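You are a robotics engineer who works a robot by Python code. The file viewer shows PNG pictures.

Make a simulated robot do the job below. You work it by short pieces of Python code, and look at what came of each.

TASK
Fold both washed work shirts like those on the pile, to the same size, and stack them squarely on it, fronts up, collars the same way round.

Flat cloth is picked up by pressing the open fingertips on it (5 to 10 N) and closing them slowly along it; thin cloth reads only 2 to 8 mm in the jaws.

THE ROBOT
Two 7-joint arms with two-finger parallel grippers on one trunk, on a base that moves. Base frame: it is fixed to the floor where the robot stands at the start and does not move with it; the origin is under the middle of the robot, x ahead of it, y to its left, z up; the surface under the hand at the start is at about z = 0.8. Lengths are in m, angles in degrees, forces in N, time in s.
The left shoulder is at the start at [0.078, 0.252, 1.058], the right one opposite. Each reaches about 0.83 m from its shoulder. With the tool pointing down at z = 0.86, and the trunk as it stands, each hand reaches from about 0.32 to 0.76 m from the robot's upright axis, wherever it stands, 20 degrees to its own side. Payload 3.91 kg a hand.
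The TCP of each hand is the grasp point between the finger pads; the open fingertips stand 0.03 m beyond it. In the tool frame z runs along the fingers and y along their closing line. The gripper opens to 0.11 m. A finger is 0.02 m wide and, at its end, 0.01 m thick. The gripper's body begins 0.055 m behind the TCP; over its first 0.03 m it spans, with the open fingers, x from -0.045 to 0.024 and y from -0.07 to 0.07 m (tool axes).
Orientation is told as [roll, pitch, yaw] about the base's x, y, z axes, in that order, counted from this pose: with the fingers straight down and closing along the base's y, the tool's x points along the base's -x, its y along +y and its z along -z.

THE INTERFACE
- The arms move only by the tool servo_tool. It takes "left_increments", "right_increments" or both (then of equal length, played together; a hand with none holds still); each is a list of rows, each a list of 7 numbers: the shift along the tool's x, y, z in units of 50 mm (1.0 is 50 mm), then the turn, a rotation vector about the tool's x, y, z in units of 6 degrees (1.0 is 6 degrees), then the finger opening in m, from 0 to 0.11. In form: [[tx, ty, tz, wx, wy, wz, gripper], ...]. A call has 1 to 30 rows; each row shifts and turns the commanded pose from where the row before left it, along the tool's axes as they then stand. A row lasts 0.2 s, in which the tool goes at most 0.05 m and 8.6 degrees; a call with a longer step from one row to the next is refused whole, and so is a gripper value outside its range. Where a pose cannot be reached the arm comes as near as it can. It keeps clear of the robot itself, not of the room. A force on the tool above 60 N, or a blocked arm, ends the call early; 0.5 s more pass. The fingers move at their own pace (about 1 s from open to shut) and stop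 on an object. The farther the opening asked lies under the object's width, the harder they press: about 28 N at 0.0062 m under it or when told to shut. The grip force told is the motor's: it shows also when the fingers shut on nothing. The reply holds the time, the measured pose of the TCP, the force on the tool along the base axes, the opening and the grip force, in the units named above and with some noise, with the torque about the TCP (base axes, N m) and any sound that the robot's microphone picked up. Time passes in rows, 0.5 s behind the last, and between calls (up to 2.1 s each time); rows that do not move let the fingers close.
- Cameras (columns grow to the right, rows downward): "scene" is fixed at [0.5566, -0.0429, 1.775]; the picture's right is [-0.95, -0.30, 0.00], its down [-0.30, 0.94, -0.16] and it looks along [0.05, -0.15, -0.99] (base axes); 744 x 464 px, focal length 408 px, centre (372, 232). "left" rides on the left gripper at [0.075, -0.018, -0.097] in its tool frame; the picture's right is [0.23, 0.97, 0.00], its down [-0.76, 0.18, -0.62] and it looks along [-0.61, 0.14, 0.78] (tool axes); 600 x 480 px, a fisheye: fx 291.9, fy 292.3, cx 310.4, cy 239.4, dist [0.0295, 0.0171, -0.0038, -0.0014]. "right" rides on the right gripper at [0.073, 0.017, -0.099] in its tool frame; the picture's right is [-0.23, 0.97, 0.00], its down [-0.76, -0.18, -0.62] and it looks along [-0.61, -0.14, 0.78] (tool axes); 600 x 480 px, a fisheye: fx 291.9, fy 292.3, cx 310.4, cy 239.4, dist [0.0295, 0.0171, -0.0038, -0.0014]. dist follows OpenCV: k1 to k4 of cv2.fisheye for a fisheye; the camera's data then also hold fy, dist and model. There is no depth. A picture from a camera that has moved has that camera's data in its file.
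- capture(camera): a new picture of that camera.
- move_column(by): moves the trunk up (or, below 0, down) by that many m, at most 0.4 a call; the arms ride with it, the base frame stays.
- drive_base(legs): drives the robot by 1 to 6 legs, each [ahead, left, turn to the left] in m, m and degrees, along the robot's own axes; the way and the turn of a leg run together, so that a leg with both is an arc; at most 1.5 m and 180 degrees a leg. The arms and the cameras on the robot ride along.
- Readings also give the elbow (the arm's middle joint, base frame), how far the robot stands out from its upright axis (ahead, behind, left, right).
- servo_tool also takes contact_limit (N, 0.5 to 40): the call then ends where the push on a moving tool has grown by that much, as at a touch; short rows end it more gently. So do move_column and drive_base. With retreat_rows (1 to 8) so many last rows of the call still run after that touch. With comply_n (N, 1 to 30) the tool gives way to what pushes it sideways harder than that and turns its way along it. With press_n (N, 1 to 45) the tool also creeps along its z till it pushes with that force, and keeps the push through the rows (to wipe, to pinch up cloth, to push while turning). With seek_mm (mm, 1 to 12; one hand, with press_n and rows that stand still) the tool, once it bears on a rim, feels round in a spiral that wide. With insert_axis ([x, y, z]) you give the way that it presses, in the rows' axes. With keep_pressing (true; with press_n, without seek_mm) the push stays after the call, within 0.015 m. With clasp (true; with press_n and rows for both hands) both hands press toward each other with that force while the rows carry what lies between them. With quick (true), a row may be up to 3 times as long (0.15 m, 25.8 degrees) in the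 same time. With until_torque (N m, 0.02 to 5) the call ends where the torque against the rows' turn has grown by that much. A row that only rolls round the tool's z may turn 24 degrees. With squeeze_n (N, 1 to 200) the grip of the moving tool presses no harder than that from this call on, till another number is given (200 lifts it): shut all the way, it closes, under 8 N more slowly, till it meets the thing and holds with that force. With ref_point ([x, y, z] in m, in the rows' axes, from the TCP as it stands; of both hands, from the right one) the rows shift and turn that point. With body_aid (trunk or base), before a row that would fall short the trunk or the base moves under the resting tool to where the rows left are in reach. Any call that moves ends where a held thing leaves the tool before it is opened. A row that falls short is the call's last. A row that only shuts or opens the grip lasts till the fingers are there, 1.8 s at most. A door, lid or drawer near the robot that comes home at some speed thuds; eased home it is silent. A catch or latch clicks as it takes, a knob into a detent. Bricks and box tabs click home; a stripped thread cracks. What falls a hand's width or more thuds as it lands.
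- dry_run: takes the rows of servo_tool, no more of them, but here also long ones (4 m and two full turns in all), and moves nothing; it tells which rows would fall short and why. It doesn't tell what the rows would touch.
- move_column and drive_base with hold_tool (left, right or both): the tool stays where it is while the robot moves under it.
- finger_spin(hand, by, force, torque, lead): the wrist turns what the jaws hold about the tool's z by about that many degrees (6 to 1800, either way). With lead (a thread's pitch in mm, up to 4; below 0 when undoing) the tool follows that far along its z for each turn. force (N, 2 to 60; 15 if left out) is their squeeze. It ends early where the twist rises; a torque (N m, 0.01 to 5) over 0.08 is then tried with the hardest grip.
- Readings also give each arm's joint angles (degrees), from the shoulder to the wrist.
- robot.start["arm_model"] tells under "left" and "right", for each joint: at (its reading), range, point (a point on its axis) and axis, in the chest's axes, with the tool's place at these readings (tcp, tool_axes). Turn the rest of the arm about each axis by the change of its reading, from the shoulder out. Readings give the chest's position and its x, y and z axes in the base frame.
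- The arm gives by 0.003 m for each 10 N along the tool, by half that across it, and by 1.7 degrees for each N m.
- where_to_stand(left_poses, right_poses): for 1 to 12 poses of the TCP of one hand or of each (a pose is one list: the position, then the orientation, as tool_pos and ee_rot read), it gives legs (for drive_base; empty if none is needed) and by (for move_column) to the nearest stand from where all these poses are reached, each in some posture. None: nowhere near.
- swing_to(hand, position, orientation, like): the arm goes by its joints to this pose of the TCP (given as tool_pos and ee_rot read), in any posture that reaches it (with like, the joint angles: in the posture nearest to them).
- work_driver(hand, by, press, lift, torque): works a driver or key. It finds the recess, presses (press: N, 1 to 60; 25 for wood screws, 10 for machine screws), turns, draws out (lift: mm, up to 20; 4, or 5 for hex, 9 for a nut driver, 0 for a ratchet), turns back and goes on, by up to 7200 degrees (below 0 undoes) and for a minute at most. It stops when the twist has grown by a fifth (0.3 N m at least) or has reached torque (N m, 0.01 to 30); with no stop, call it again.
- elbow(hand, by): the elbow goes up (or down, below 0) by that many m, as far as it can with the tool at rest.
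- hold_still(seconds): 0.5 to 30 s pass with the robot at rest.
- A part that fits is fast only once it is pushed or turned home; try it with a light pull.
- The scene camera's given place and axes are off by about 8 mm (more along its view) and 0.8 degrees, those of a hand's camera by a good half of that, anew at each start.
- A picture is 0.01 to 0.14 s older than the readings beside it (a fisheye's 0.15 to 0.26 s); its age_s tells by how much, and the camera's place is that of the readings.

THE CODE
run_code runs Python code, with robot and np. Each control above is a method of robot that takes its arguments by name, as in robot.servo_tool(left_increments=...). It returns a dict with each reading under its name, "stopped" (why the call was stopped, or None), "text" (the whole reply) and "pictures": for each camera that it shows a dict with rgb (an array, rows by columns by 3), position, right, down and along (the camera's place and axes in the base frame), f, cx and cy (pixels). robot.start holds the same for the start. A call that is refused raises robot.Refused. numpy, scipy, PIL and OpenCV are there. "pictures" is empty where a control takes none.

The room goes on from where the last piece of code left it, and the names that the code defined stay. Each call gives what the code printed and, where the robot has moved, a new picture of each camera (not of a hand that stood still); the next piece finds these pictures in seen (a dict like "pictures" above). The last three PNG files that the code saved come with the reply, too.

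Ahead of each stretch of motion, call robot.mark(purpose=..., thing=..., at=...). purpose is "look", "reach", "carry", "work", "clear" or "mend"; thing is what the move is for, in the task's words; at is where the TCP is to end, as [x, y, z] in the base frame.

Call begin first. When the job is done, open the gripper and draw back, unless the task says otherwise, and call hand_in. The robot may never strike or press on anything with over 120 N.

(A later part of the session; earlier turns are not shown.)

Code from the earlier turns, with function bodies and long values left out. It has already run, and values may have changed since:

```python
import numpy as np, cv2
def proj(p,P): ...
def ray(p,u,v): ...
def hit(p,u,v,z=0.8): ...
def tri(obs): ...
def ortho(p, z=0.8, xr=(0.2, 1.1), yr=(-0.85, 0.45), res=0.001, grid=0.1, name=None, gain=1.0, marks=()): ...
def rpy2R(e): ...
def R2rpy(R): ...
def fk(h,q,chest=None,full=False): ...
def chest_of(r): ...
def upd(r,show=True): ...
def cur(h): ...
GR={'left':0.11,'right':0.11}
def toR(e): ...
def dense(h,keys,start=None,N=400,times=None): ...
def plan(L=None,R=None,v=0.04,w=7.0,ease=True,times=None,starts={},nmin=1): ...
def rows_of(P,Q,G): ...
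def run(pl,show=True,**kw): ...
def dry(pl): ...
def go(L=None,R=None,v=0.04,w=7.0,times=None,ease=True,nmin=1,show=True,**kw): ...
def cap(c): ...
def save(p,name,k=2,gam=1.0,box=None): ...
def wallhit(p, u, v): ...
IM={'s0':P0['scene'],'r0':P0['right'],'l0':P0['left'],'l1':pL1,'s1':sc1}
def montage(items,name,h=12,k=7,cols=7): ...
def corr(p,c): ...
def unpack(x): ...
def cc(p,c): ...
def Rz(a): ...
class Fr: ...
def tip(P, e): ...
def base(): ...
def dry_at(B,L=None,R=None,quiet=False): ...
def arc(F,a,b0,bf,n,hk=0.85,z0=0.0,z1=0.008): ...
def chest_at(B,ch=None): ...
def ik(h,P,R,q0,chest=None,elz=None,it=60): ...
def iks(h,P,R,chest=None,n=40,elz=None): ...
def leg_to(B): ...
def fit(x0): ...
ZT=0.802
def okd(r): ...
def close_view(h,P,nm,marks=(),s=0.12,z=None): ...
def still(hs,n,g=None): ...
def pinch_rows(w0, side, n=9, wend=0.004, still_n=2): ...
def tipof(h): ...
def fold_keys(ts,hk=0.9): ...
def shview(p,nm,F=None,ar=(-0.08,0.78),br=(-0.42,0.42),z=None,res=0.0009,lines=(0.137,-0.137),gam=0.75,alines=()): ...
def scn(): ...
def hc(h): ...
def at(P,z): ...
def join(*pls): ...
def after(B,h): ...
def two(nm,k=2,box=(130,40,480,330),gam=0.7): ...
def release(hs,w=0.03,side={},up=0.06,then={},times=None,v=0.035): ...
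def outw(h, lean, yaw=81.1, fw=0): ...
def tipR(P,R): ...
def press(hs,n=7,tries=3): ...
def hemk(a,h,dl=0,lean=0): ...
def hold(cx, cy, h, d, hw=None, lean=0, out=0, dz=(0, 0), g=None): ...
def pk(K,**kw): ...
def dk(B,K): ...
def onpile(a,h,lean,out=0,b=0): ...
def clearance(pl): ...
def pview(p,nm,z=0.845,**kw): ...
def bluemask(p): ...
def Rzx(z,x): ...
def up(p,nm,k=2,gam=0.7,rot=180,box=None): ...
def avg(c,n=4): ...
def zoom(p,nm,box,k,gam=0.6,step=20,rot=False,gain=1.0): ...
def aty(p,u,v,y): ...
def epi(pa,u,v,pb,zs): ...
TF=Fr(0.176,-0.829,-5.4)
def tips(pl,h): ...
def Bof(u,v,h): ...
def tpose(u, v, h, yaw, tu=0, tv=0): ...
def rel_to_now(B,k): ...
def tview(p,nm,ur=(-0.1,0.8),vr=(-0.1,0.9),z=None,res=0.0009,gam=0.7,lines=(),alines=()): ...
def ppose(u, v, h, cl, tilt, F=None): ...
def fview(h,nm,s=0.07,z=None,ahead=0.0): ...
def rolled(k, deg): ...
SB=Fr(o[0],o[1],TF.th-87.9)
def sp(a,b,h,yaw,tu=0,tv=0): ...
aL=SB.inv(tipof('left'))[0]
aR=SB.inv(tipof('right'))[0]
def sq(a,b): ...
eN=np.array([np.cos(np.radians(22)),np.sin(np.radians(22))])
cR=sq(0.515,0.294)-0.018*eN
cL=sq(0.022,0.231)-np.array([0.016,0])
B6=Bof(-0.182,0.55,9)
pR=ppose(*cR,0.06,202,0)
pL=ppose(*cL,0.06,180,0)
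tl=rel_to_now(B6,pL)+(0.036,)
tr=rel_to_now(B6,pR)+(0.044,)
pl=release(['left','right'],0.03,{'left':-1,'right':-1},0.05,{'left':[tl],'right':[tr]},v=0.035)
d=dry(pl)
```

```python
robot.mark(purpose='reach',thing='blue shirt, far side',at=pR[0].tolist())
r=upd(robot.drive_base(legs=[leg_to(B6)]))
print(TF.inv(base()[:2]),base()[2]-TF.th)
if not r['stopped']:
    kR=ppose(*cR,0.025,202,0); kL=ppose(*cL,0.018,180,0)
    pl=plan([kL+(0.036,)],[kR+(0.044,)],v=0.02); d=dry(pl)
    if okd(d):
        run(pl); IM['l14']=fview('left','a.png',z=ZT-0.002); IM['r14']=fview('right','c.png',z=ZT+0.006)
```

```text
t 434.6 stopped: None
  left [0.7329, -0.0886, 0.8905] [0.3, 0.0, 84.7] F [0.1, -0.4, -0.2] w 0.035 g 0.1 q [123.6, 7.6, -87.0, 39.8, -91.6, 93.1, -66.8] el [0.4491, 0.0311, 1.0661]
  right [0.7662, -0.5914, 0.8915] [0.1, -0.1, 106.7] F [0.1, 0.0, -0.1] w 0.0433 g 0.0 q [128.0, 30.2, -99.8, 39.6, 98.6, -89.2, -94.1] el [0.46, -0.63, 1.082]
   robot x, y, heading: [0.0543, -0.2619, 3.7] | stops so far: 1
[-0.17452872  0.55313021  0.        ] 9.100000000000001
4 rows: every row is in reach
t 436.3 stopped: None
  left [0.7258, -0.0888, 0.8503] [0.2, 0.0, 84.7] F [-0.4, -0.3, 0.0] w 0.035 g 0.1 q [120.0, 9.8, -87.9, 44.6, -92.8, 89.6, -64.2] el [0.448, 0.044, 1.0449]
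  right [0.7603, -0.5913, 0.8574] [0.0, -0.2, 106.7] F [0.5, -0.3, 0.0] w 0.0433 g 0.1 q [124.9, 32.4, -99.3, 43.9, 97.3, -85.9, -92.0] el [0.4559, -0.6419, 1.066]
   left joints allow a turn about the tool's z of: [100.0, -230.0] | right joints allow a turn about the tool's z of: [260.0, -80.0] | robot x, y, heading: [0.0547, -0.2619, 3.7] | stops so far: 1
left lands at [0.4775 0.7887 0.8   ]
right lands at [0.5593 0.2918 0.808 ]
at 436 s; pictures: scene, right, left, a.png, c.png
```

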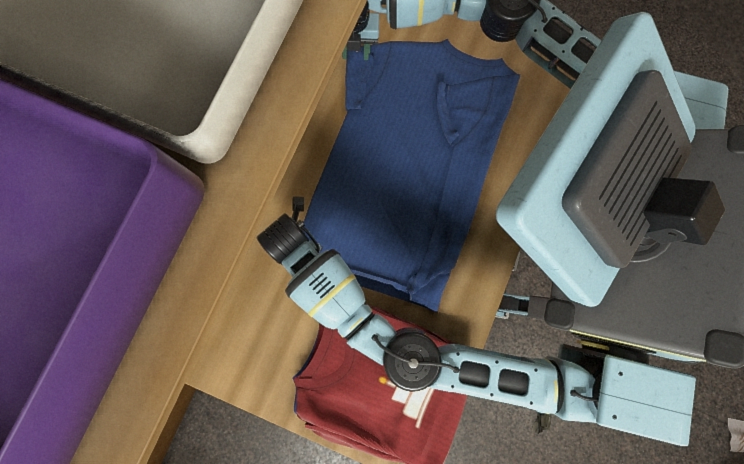

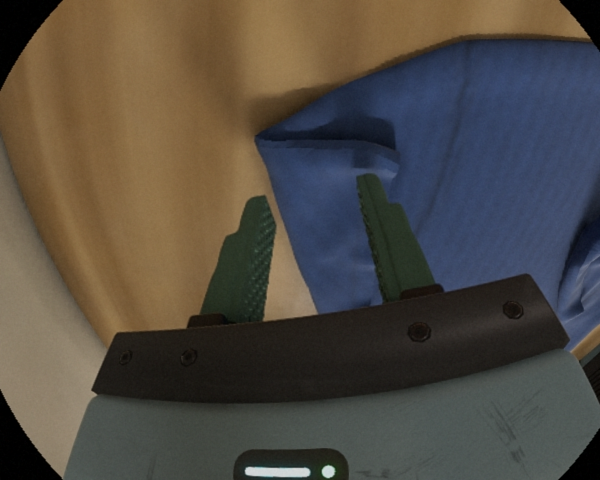

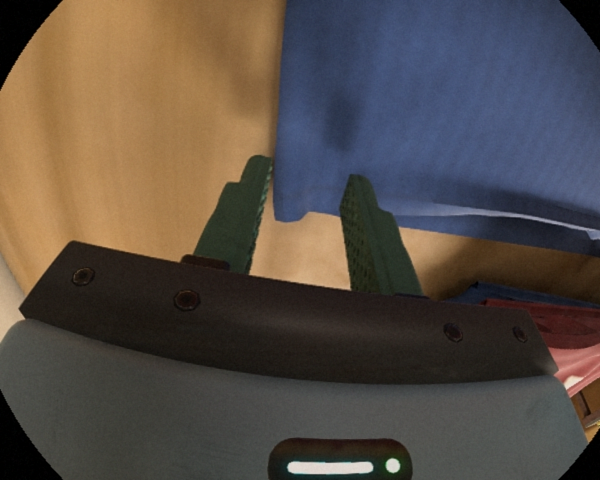

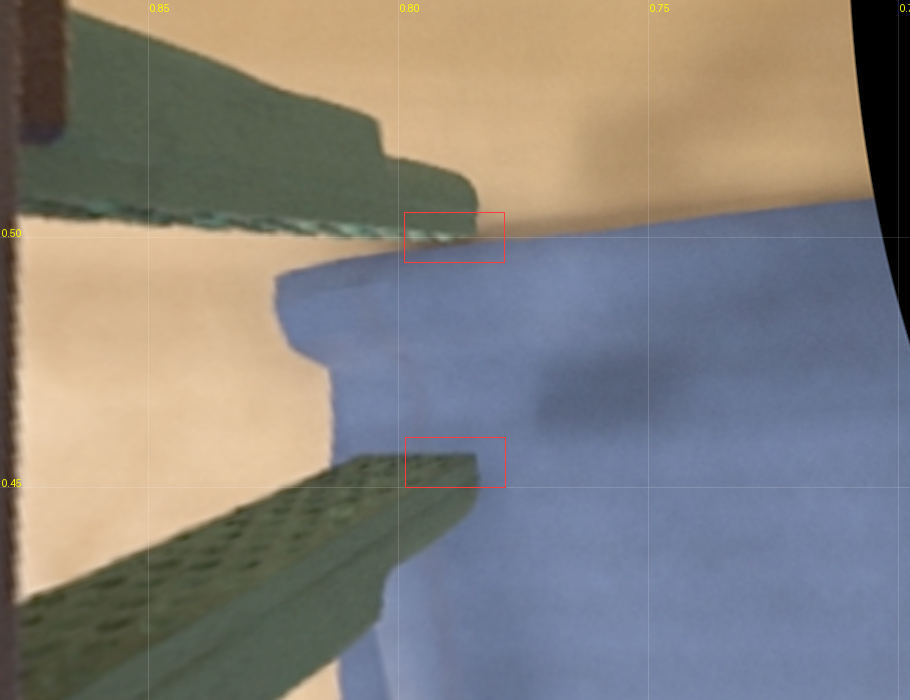

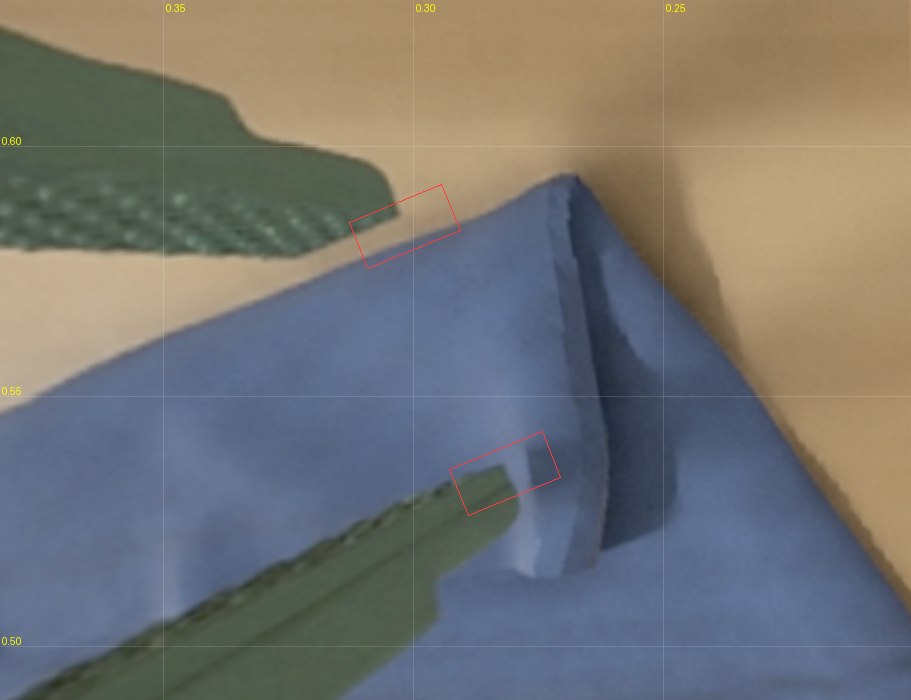

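```python
cL2=cL+np.array([0.002,0.004]); cR2=cR+0.003*eN+np.array([0,0.002])
kR=ppose(*cR2,0.008,202,0); kL=ppose(*cL2,0.0,183,0)
robot.mark(purpose='reach',thing='blue shirt, far side',at=kR[0].tolist())
go([kL+(0.036,)],[kR+(0.044,)],v=0.015,ease=False,show=False)
press(['left','right'],7)
r=upd(robot.servo_tool(left_increments=pinch_rows(0.036,1),right_increments=pinch_rows(0.044,1),press_n=7)); GR['left']=GR['right']=0
for h in ('left','right'): print(h,SB.inv(tipof(h)).round(3))
```

```text
t 438.2 stopped: None
  left [0.7292, -0.0855, 0.8266] [-0.3, -0.2, 87.4] F [0.5, -0.5, 6.6] w 0.0349 g 0.1 q [118.0, 9.1, -88.5, 42.5, -93.9, 87.1, -62.9] el [0.448, 0.0399, 1.033]
  right [0.7625, -0.5891, 0.8333] [-0.1, 0.3, 106.7] F [1.0, -0.5, 7.0] w 0.0433 g 0.0 q [122.2, 31.2, -98.8, 42.1, 96.2, -83.8, -92.4] el [0.4591, -0.635, 1.052]
   left joints allow a turn about the tool's z of: [110.0, -230.0] | right joints allow a turn about the tool's z of: [260.0, -80.0] | robot x, y, heading: [0.0547, -0.2619, 3.7] | stops so far: 1
t 440.8 stopped: None
  left [0.7144, -0.0846, 0.8272] [-0.5, 0.2, 87.5] F [1.8, -0.5, 7.0] w 0.0031 g 5.0 q [117.8, 13.4, -88.5, 51.5, -94.0, 87.1, -58.1] el [0.4428, 0.0639, 1.0321]
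  right [0.7443, -0.5936, 0.8338] [-0.4, 0.2, 106.7] F [2.1, 0.8, 6.7] w 0.0069 g 12.0 q [122.8, 36.9, -98.6, 52.6, 95.2, -83.1, -87.7] el [0.4449, -0.6651, 1.055]
   left joints allow a turn about the tool's z of: [110.0, -230.0] | right joints allow a turn about the tool's z of: [260.0, -80.0] | robot x, y, heading: [0.0547, -0.2619, 3.7] | stops so far: 1
left [0.018 0.203 0.797]
right [0.524 0.262 0.804]
at 441 s; pictures: scene, right, left
```

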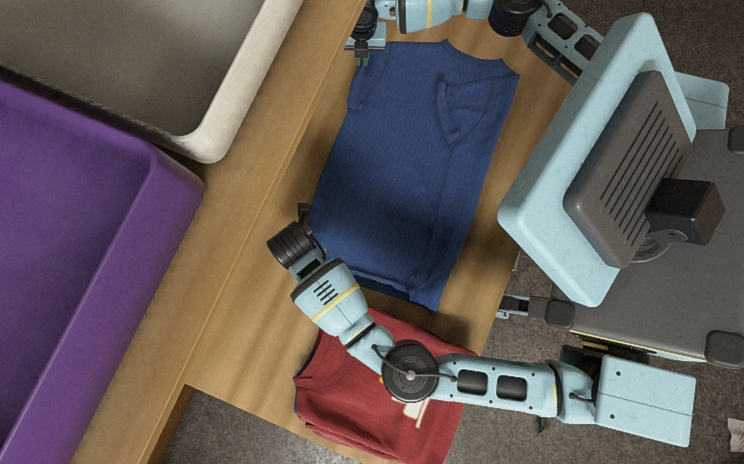

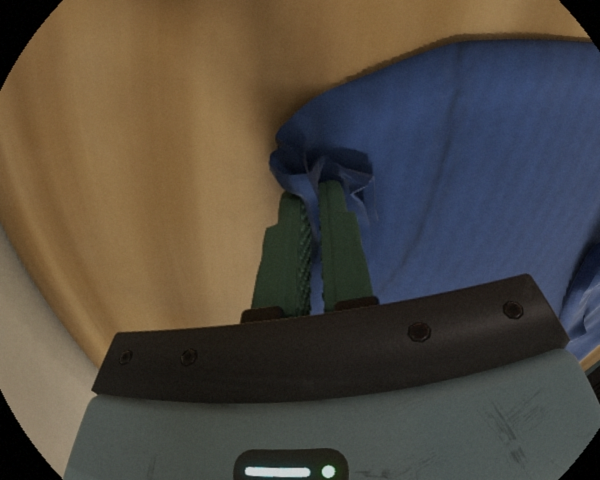

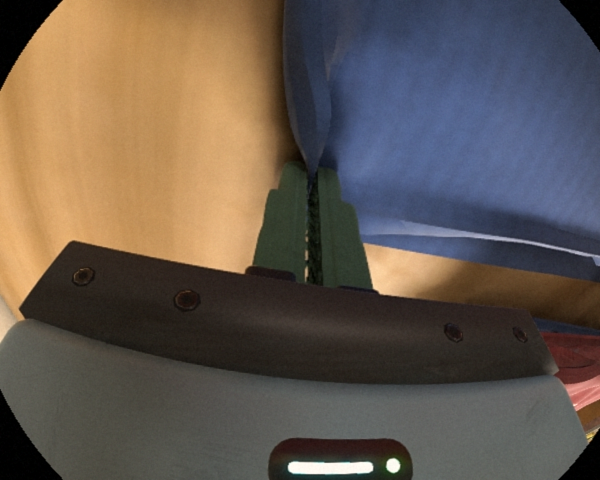

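```python
aL=0.018; aR=0.524
KL=[sp(aL,0.178,0.024,93,0),sp(aL,0.148,0.044,92,0),sp(aL,0.122,0.033,92,0),sp(aL,0.100,0.017,92,0)]
KR=[sp(aR,0.207,0.055,104,0),sp(aR,0.148,0.095,93,0),sp(aR,0.096,0.066,82,0),sp(aR,0.054,0.029,74,0)]
pl=plan(KL,KR,v=0.022,w=5,times=[1,2,3,4]); d=dry(pl)
if okd(d):
    robot.mark(purpose='work',thing='blue shirt, fold the far side over',at=KR[-1][0].tolist())
    r=run(pl)
    IM['s15']=avg('scene',4); shview(IM['s15'],'b.png',SB,(-0.06,0.74),(-0.3,0.36),ZT+0.008,0.0008)
    IM['l15']=avg('left',3); shview(IM['l15'],'a.png',SB,(-0.05,0.2),(-0.02,0.23),ZT+0.004,0.0003)
```

```text
14 rows: every row is in reach
t 444.0 stopped: None
  left [0.6119, -0.0793, 0.8456] [0.2, -0.3, 86.6] F [0.1, -0.2, 0.2] w 0.0029 g 4.4 q [118.4, 29.7, -87.9, 88.3, -93.6, 90.3, -38.6] el [0.411, 0.153, 1.038]
  right [0.5368, -0.5817, 0.8581] [0.1, 0.1, 68.7] F [0.6, -0.2, 0.1] w 0.0064 g 11.8 q [128.8, 68.7, -99.3, 115.2, 90.7, -86.1, -18.7] el [0.3171, -0.797, 1.07]
   left joints allow a turn about the tool's z of: [130.0, -210.0] | right joints allow a turn about the tool's z of: [190.0, -150.0] | robot x, y, heading: [0.0547, -0.2619, 3.7] | stops so far: 1
at 444 s; pictures: scene, right, left, b.png, a.png
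```

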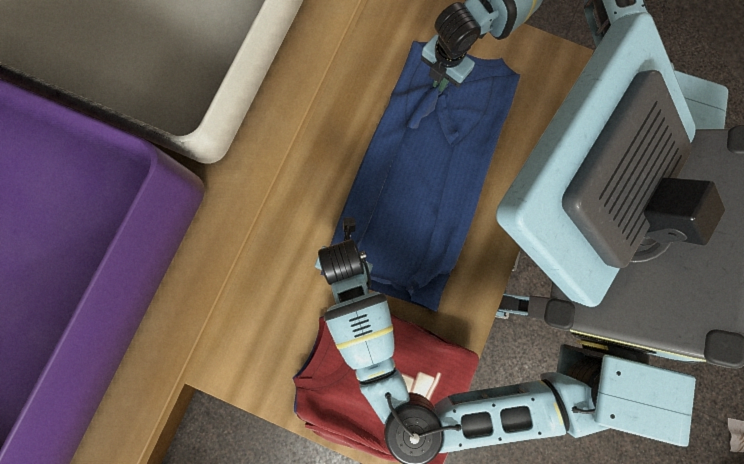

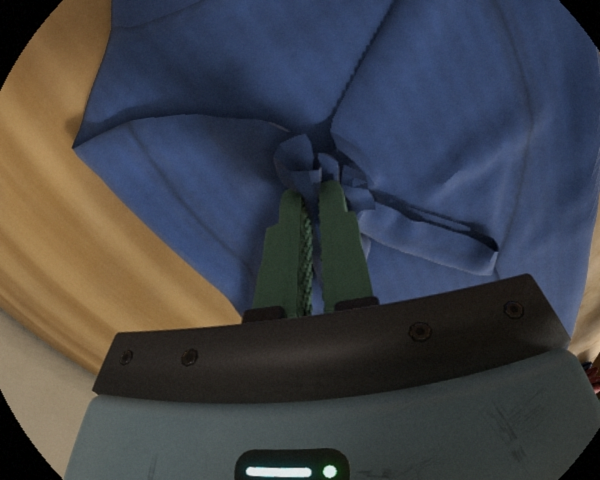

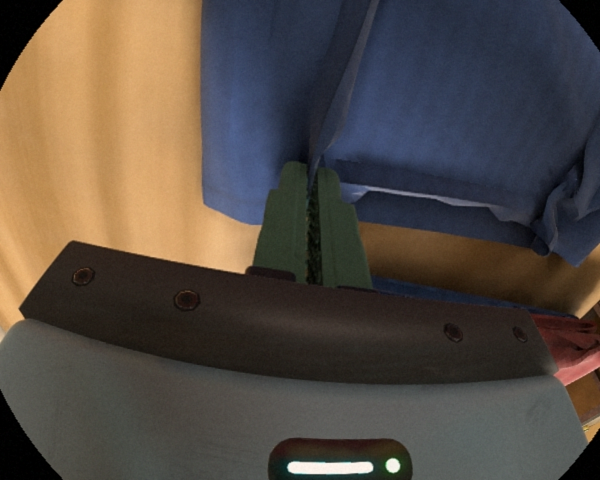

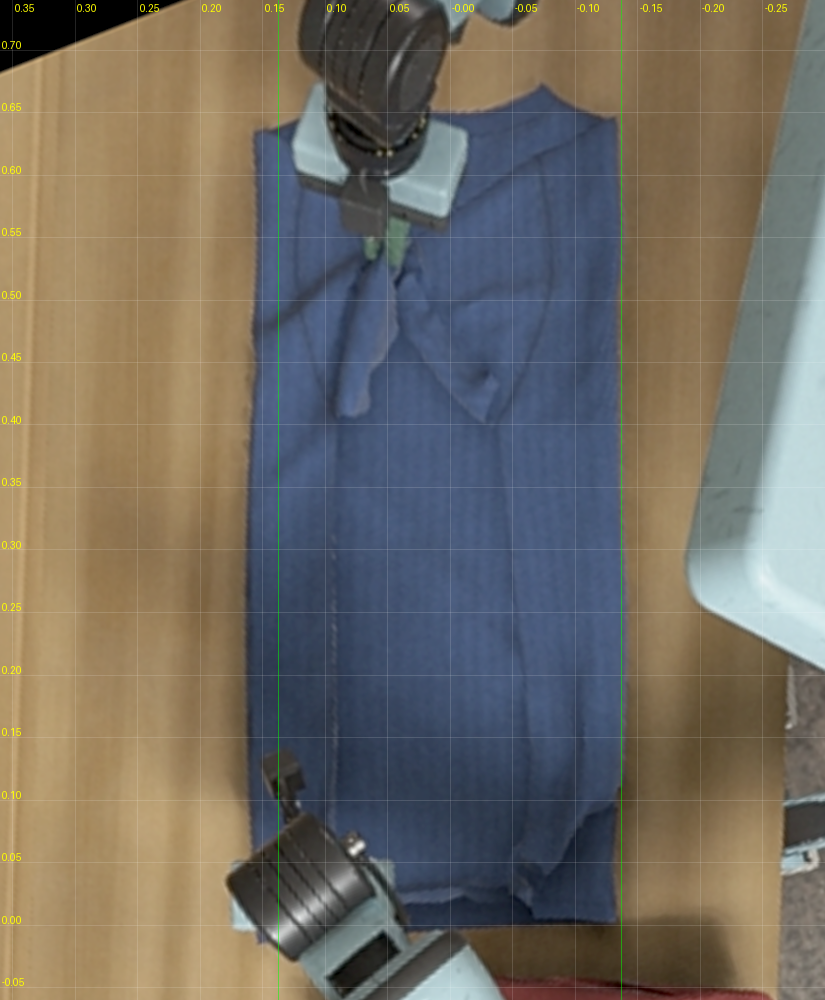

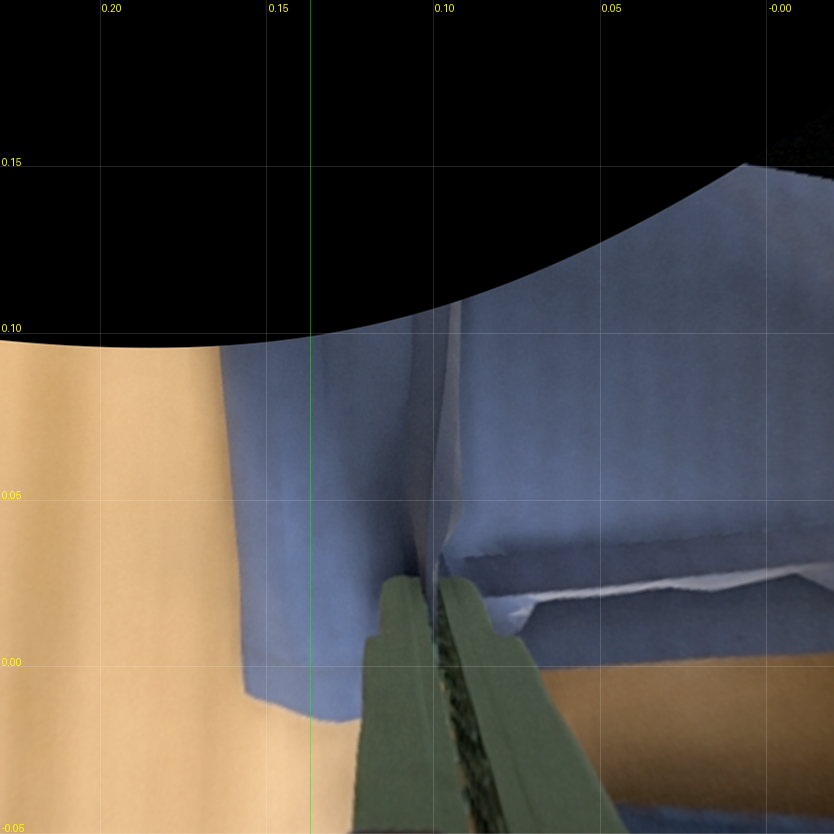

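```python
KL=[sp(aL,0.082,0.022,92,0),sp(aL,0.061,0.016,92,0)]
KR=[sp(aR,0.036,0.036,74,0),sp(aR,0.013,0.031,74,0)]
robot.mark(purpose='work',thing='blue shirt, fold the far side over',at=KR[-1][0].tolist())
r=go(KL,KR,v=0.012)
IM['s16']=avg('scene',4); shview(IM['s16'],'b.png',SB,(-0.06,0.74),(-0.22,0.22),ZT+0.008,0.0007)
IM['l16']=avg('left',3); shview(IM['l16'],'a.png',SB,(-0.05,0.2),(-0.05,0.2),ZT+0.004,0.0003)
```

```text
t 445.6 stopped: None
  left [0.5722, -0.0761, 0.8478] [-0.1, 0.1, 86.6] F [0.0, -0.6, 0.1] w 0.0029 g 4.9 q [117.9, 34.6, -87.5, 99.4, -93.8, 90.4, -32.4] el [0.3959, 0.1781, 1.0371]
  right [0.4967, -0.5793, 0.8627] [0.1, 0.1, 68.2] F [0.6, 0.0, 0.2] w 0.0064 g 11.7 q [131.4, 73.4, -101.2, 124.0, 90.6, -86.5, -14.2] el [0.293, -0.81, 1.0722]
   left joints allow a turn about the tool's z of: [140.0, -200.0] | right joints allow a turn about the tool's z of: [180.0, -150.0] | robot x, y, heading: [0.0547, -0.2619, 3.7] | stops so far: 1
at 446 s; pictures: scene, right, left, b.png, a.png
```

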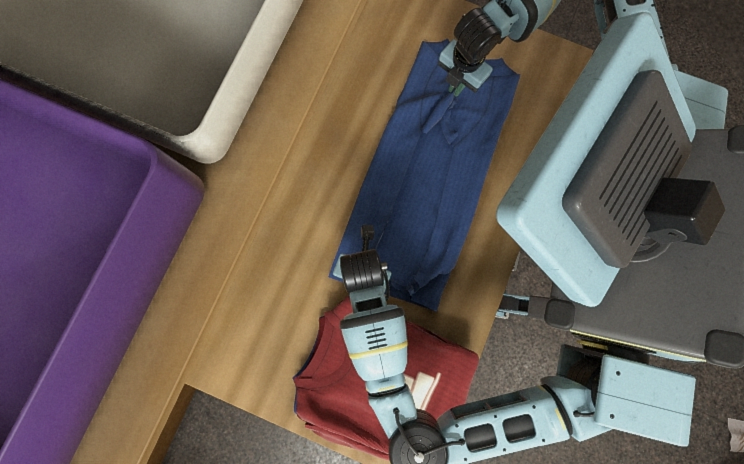

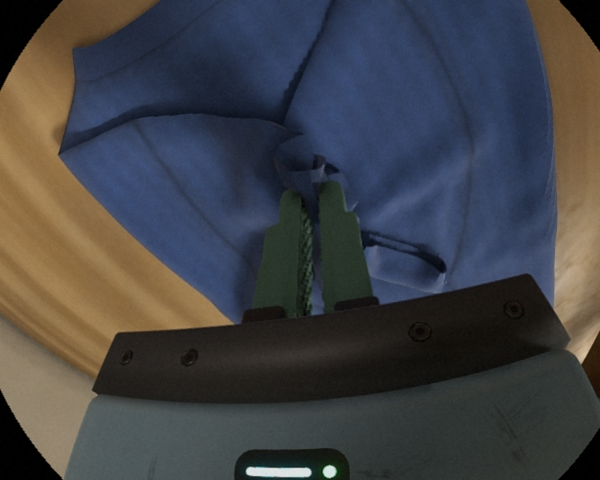

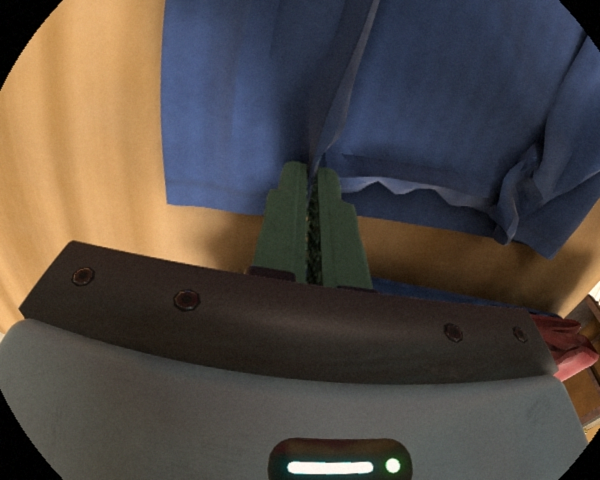

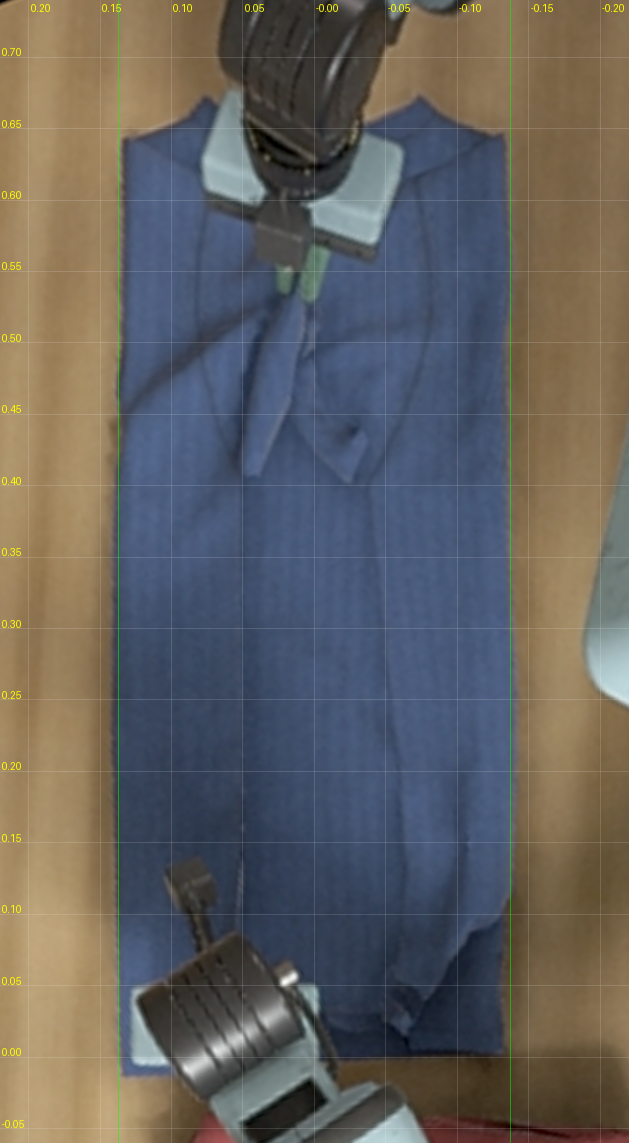

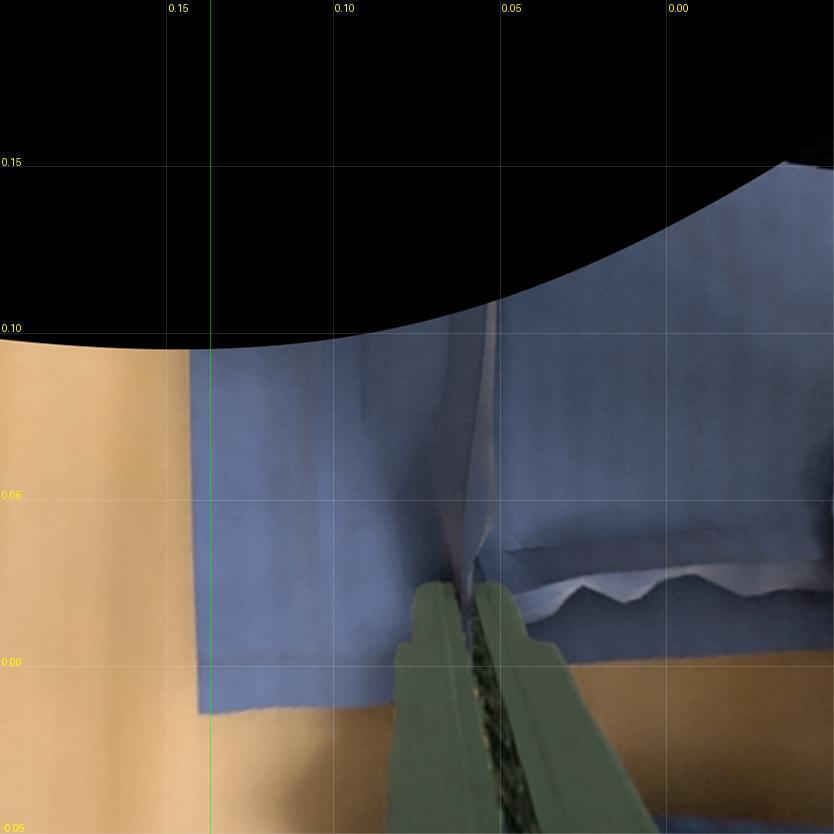

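```python
def hem(a,h,tv=0,tu=(0,0),hw=0.095,bc=0.0): return [sp(a,bc-hw,h,182,tu[0],tv),sp(a,bc+hw,h,182,tu[1],tv)]
for hd,u0,v0,dr in [(20,-0.21,0.55,0.33),(18,-0.2,0.56,0.32),(22,-0.22,0.54,0.33)]:
    Ba=Bof(u0,v0,hd); Bb=Bof(u0+0.0365*dr,v0-dr,hd)
    dk(Ba,[hem(0.018,0.06),hem(0.018,0.0),hem(0.145,0.12)])
    dk(Bb,[hem(0.145+dr,0.12),hem(0.585,0.02,-10)])
```

```text
(0.018691559758536064, -0.2616781736714179, 14.6) ['every row is in reach']
(-0.00037263977292956163, -0.5913471566243558, 14.6) ['every row is in reach']
(0.029588262537751986, -0.2526636371585722, 12.6) ['every row is in reach']
(0.01110176602239138, -0.572342650931118, 12.6) ['every row is in reach']
(0.007794856979320114, -0.27069271018426355, 16.6) ['every row is in reach']
(-0.01126934255214554, -0.6003616931372014, 16.6) ['every row is in reach']
at 446 s; pictures: scene
```

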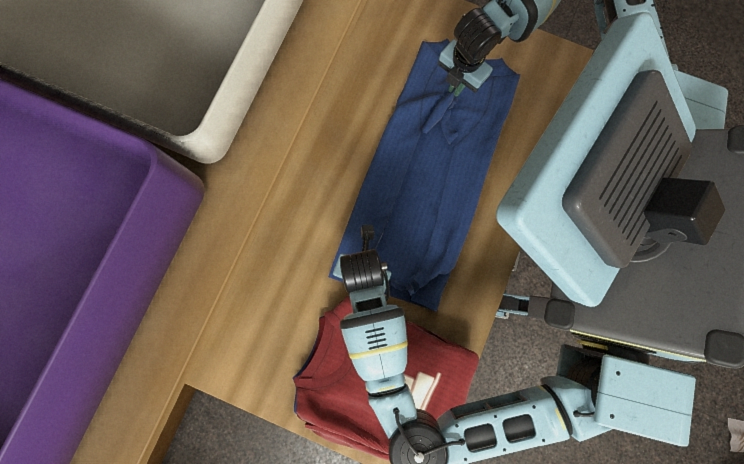

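```python
B7=Bof(-0.22,0.55,22)
robot.mark(purpose='work',thing='blue shirt, fold the far side over',at=sp(aR,0.008,0.02,74,0)[0].tolist())
go([sp(aL,0.053,0.006,92,0)],[sp(aR,0.008,0.02,74,0)],v=0.008,ease=False,show=False)
pL,pR=hem(0.018,0.06)
tl=rel_to_now(B7,pL)+(0.04,); tr=rel_to_now(B7,pR)+(0.04,)
pl=release(['left','right'],0.03,{'left':1,'right':1},0.055,{'left':[tl],'right':[tr]},v=0.04); d=dry(pl)
print(np.linalg.norm(pl['left'][0]-pl['right'][0],axis=1).round(2))
if okd(d):
    robot.mark(purpose='reach',thing='blue shirt, hem',at=pR[0].tolist())
    r=run(pl)
    if not r['stopped']:
        r=upd(robot.drive_base(legs=[leg_to(B7)])); print(TF.inv(base()[:2]),base()[2]-TF.th)
        IM['s17']=avg('scene',3); shview(IM['s17'],'b.png',SB,(-0.06,0.74),(-0.22,0.22),ZT+0.008,0.0007)
        IM['l17']=fview('left','a.png',z=ZT+0.002); IM['r17']=fview('right','c.png',z=ZT+0.004)
```

```text
21 rows: every row is in reach
[0.51 0.51 0.5  0.5  0.5  0.5  0.5  0.49 0.48 0.47 0.45 0.42 0.39 0.36
 0.32 0.28 0.25 0.22 0.2  0.19 0.19 0.19]
t 451.6 stopped: None
  left [0.4966, -0.1653, 0.8919] [-0.1, -0.3, 163.8] F [-0.2, -0.5, 0.1] w 0.0392 g 0.1 q [122.4, 25.7, -86.3, 110.7, -88.4, 93.7, 65.2] el [0.4221, 0.1331, 1.062]
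  right [0.6791, -0.2181, 0.8921] [-0.3, -0.1, 163.5] F [0.4, -0.5, -0.2] w 0.0386 g 0.0 q [126.2, -0.5, -93.5, 50.9, 95.4, -89.5, -108.5] el [0.4789, -0.454, 1.0811]
   left joints allow a turn about the tool's z of: [230.0, -110.0] | right joints allow a turn about the tool's z of: [280.0, -60.0] | robot x, y, heading: [0.0546, -0.2619, 3.7] | stops so far: 1
t 453.2 stopped: None
  left [0.4181, -0.069, 0.8919] [-0.1, -0.3, 176.6] F [0.1, -0.5, 0.0] w 0.0392 g 0.0 q [122.4, 25.7, -86.3, 110.7, -88.4, 93.7, 65.1] el [0.2791, 0.205, 1.062]
  right [0.6078, -0.0801, 0.8924] [-0.3, -0.1, 176.2] F [0.2, -0.1, -0.3] w 0.0386 g 0.2 q [126.3, -0.3, -93.5, 51.3, 95.4, -89.5, -108.2] el [0.4651, -0.3549, 1.0809]
   robot x, y, heading: [0.0077, -0.2636, 16.4] | stops so far: 1
[-0.22076192  0.54705231  0.        ] 21.799999999999997
left lands at [0.169  0.7795 0.8041]
right lands at [0.3592 0.7867 0.806 ]
at 453 s; pictures: scene, right, left, b.png, a.png, c.png
```

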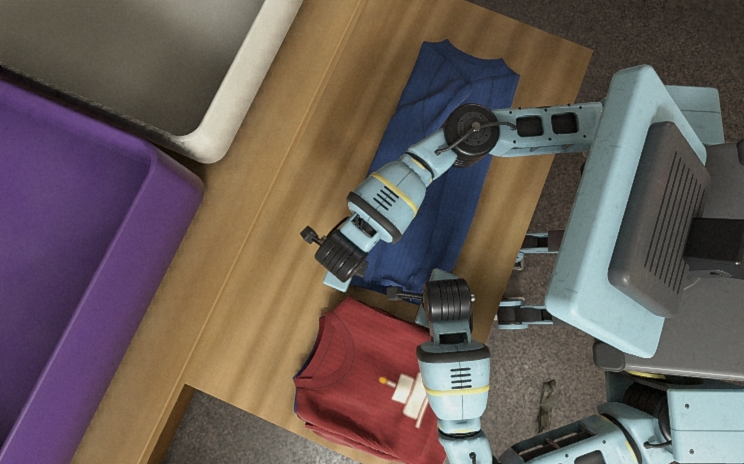

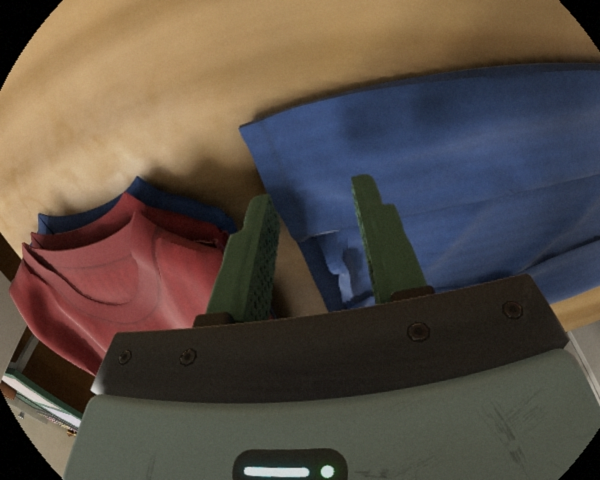

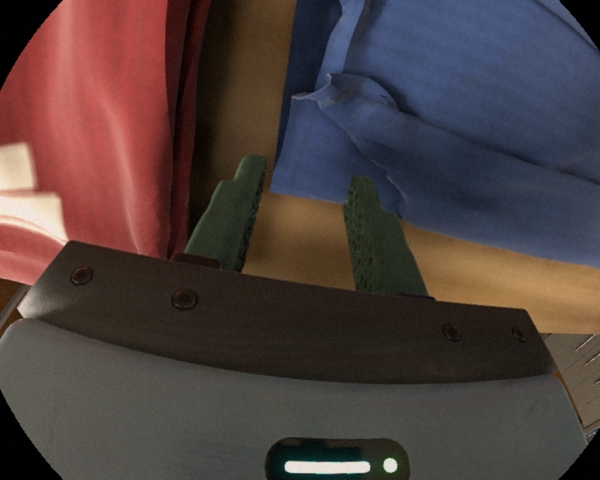

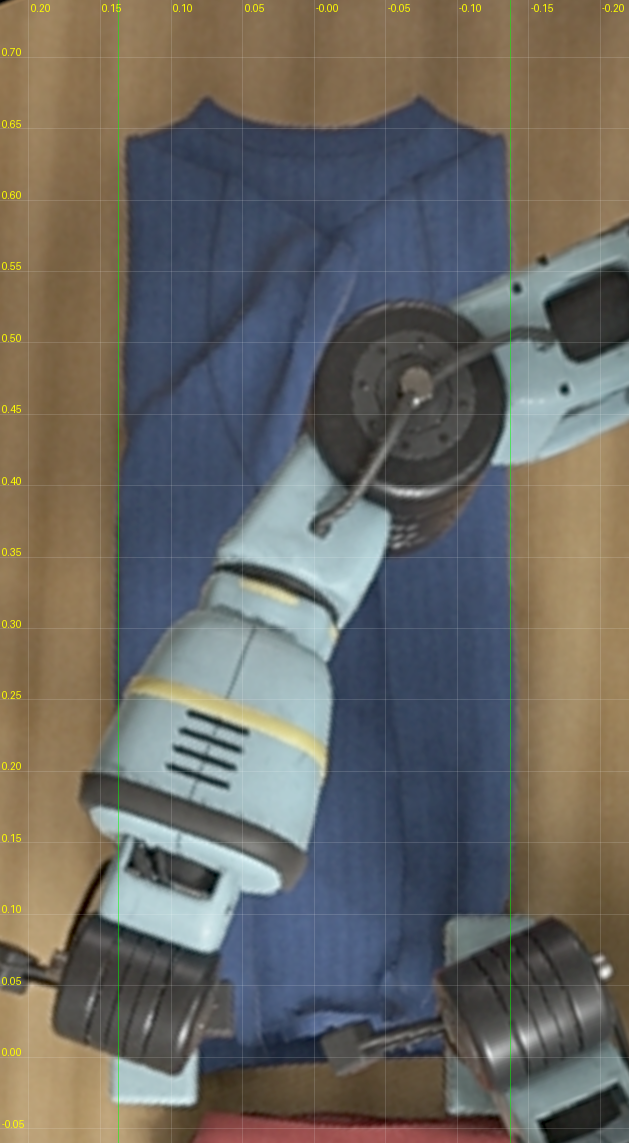

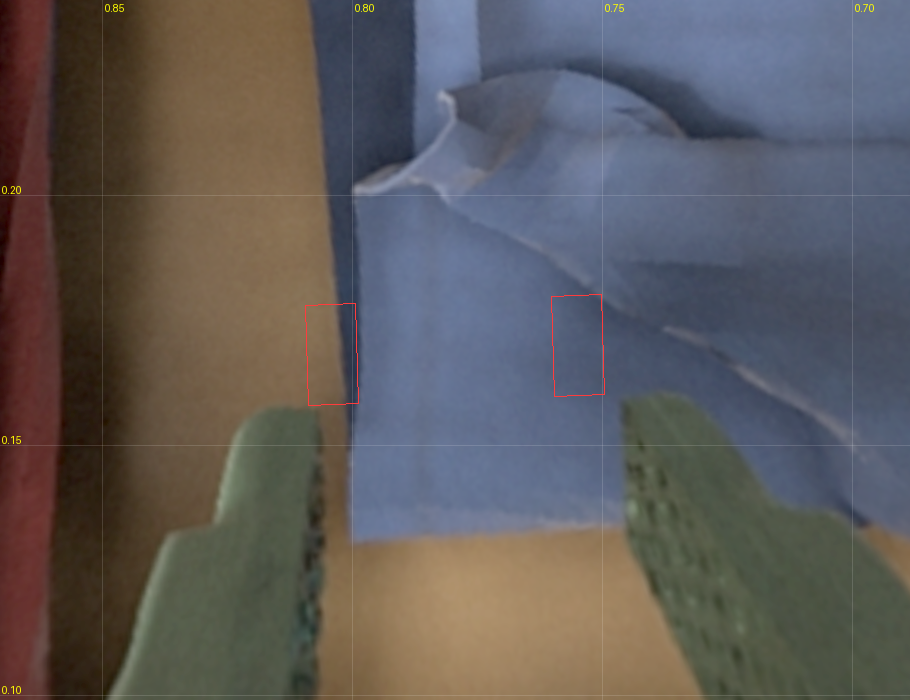

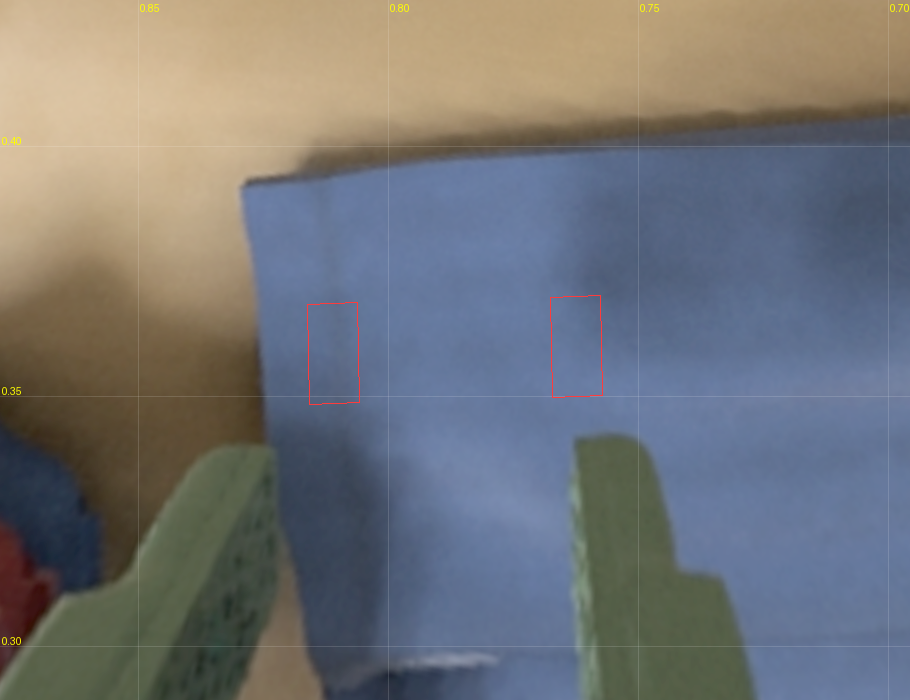

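```python
kL=rolled(ppose(0.168,0.7845,0.012,273,0),-4); kR=rolled(ppose(0.358,0.806,0.016,276,0),-4)
print(TF.R.T@kL[1][:,1])
robot.mark(purpose='reach',thing='blue shirt, hem',at=kR[0].tolist())
r=go([kL+(0.04,)],[kR+(0.04,)],v=0.02)
IM['l18']=fview('left','a.png',z=ZT+0.0); IM['r18']=fview('right','c.png',z=ZT+0.004)
```

```text
[ 0.05220847 -0.99619692  0.06975647]
t 455.1 stopped: None
  left [0.4181, -0.0613, 0.8447] [4.0, 0.0, 177.6] F [-0.1, -0.5, 0.0] w 0.0392 g 0.1 q [116.5, 29.0, -87.8, 111.4, -93.2, 87.7, 63.3] el [0.2651, 0.2201, 1.0302]
  right [0.6078, -0.0579, 0.8482] [4.1, 0.1, -179.2] F [0.2, -0.2, -0.1] w 0.0386 g 0.1 q [121.9, -10.3, -95.6, 35.8, 92.2, -89.9, -118.2] el [0.4389, -0.303, 1.055]
   left joints allow a turn about the tool's z of: [230.0, -110.0] | right joints allow a turn about the tool's z of: [290.0, -50.0] | robot x, y, heading: [0.0076, -0.2636, 16.4] | stops so far: 1
left lands at [0.1689 0.7841 0.802 ]
right lands at [0.3577 0.8053 0.806 ]
at 455 s; pictures: scene, right, left, a.png, c.png
```

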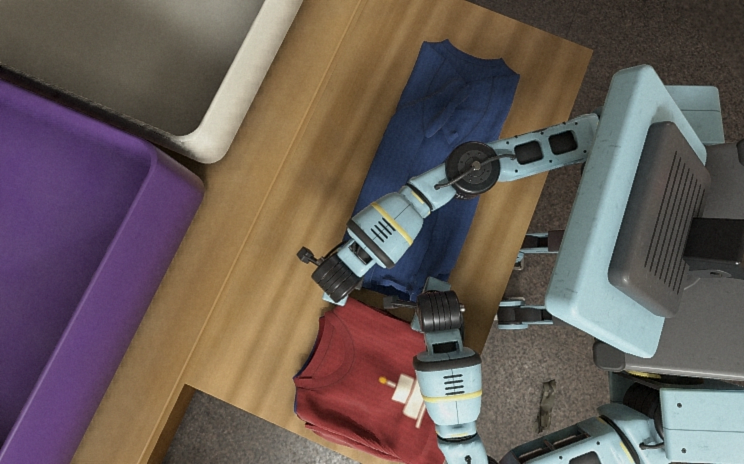

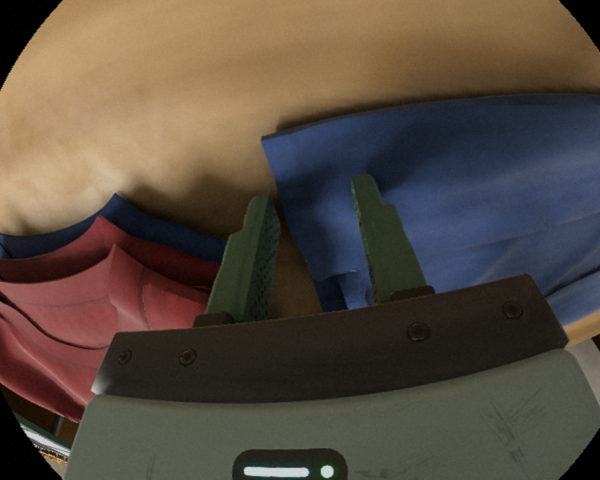

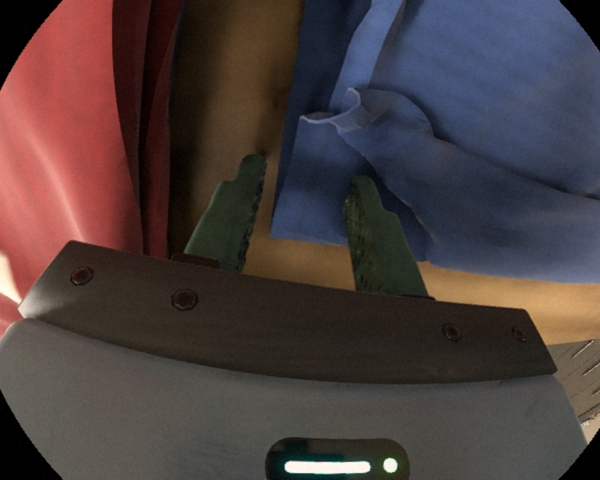

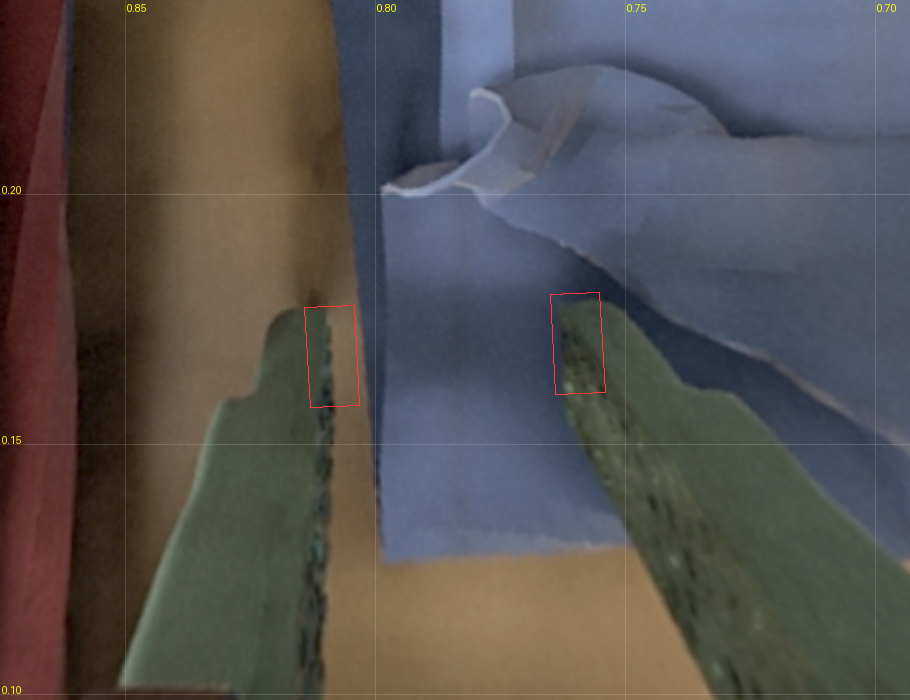

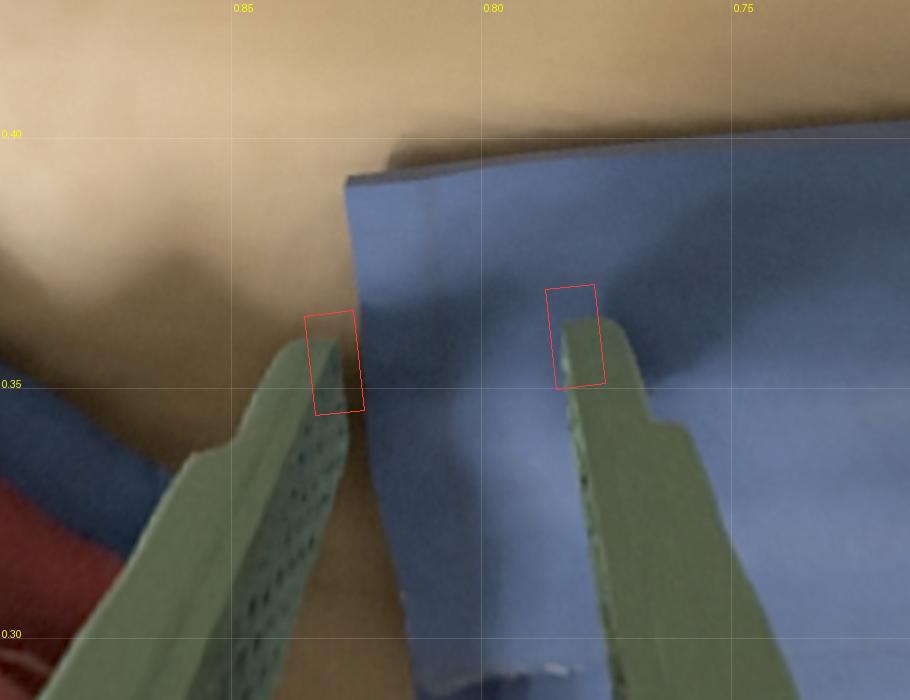

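```python
K={h:[(cur(h)[0]+d_*cur(h)[1][:,2],cur(h)[1],0.04)] for h,d_ in(('left',0.012),('right',0.012))}
go(K['left'],K['right'],v=0.012,ease=False,show=False)
press(['left','right'],7)
r=upd(robot.servo_tool(left_increments=pinch_rows(0.04,1),right_increments=pinch_rows(0.04,1),press_n=7)); GR['left']=GR['right']=0
for h in ('left','right'): print(h,SB.inv(tipof(h)).round(3))
```

```text
t 456.9 stopped: None
  left [0.418, -0.0626, 0.8306] [4.2, 0.1, 177.6] F [-0.8, 0.8, 9.6] w 0.0391 g 0.1 q [115.0, 28.9, -88.6, 111.1, -94.9, 86.5, 63.1] el [0.2649, 0.219, 1.022]
  right [0.6077, -0.0591, 0.832] [4.2, 0.3, -179.2] F [1.5, 0.5, 7.1] w 0.0385 g 0.1 q [120.2, -10.4, -95.8, 35.5, 91.0, -88.7, -118.3] el [0.4389, -0.303, 1.045]
   left joints allow a turn about the tool's z of: [230.0, -110.0] | right joints allow a turn about the tool's z of: [290.0, -50.0] | robot x, y, heading: [0.0076, -0.2636, 16.4] | stops so far: 1
t 459.7 stopped: None
  left [0.4174, -0.0808, 0.8324] [3.9, 0.1, 177.4] F [0.4, 1.6, 6.2] w 0.0055 g 6.4 q [115.2, 26.0, -88.6, 110.6, -95.1, 87.1, 65.3] el [0.2749, 0.2059, 1.022]
  right [0.6077, -0.0768, 0.8333] [3.9, 0.2, -179.5] F [0.8, 0.4, 6.9] w 0.0041 g 27.7 q [120.5, -4.8, -95.2, 44.4, 90.6, -88.6, -114.7] el [0.4549, -0.3309, 1.047]
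   left joints allow a turn about the tool's z of: [230.0, -110.0] | right joints allow a turn about the tool's z of: [280.0, -50.0] | robot x, y, heading: [0.0076, -0.2636, 16.4] | stops so far: 1
left [ 0.033 -0.094  0.802]
right [0.018 0.096 0.803]
at 460 s; pictures: scene, right, left
```

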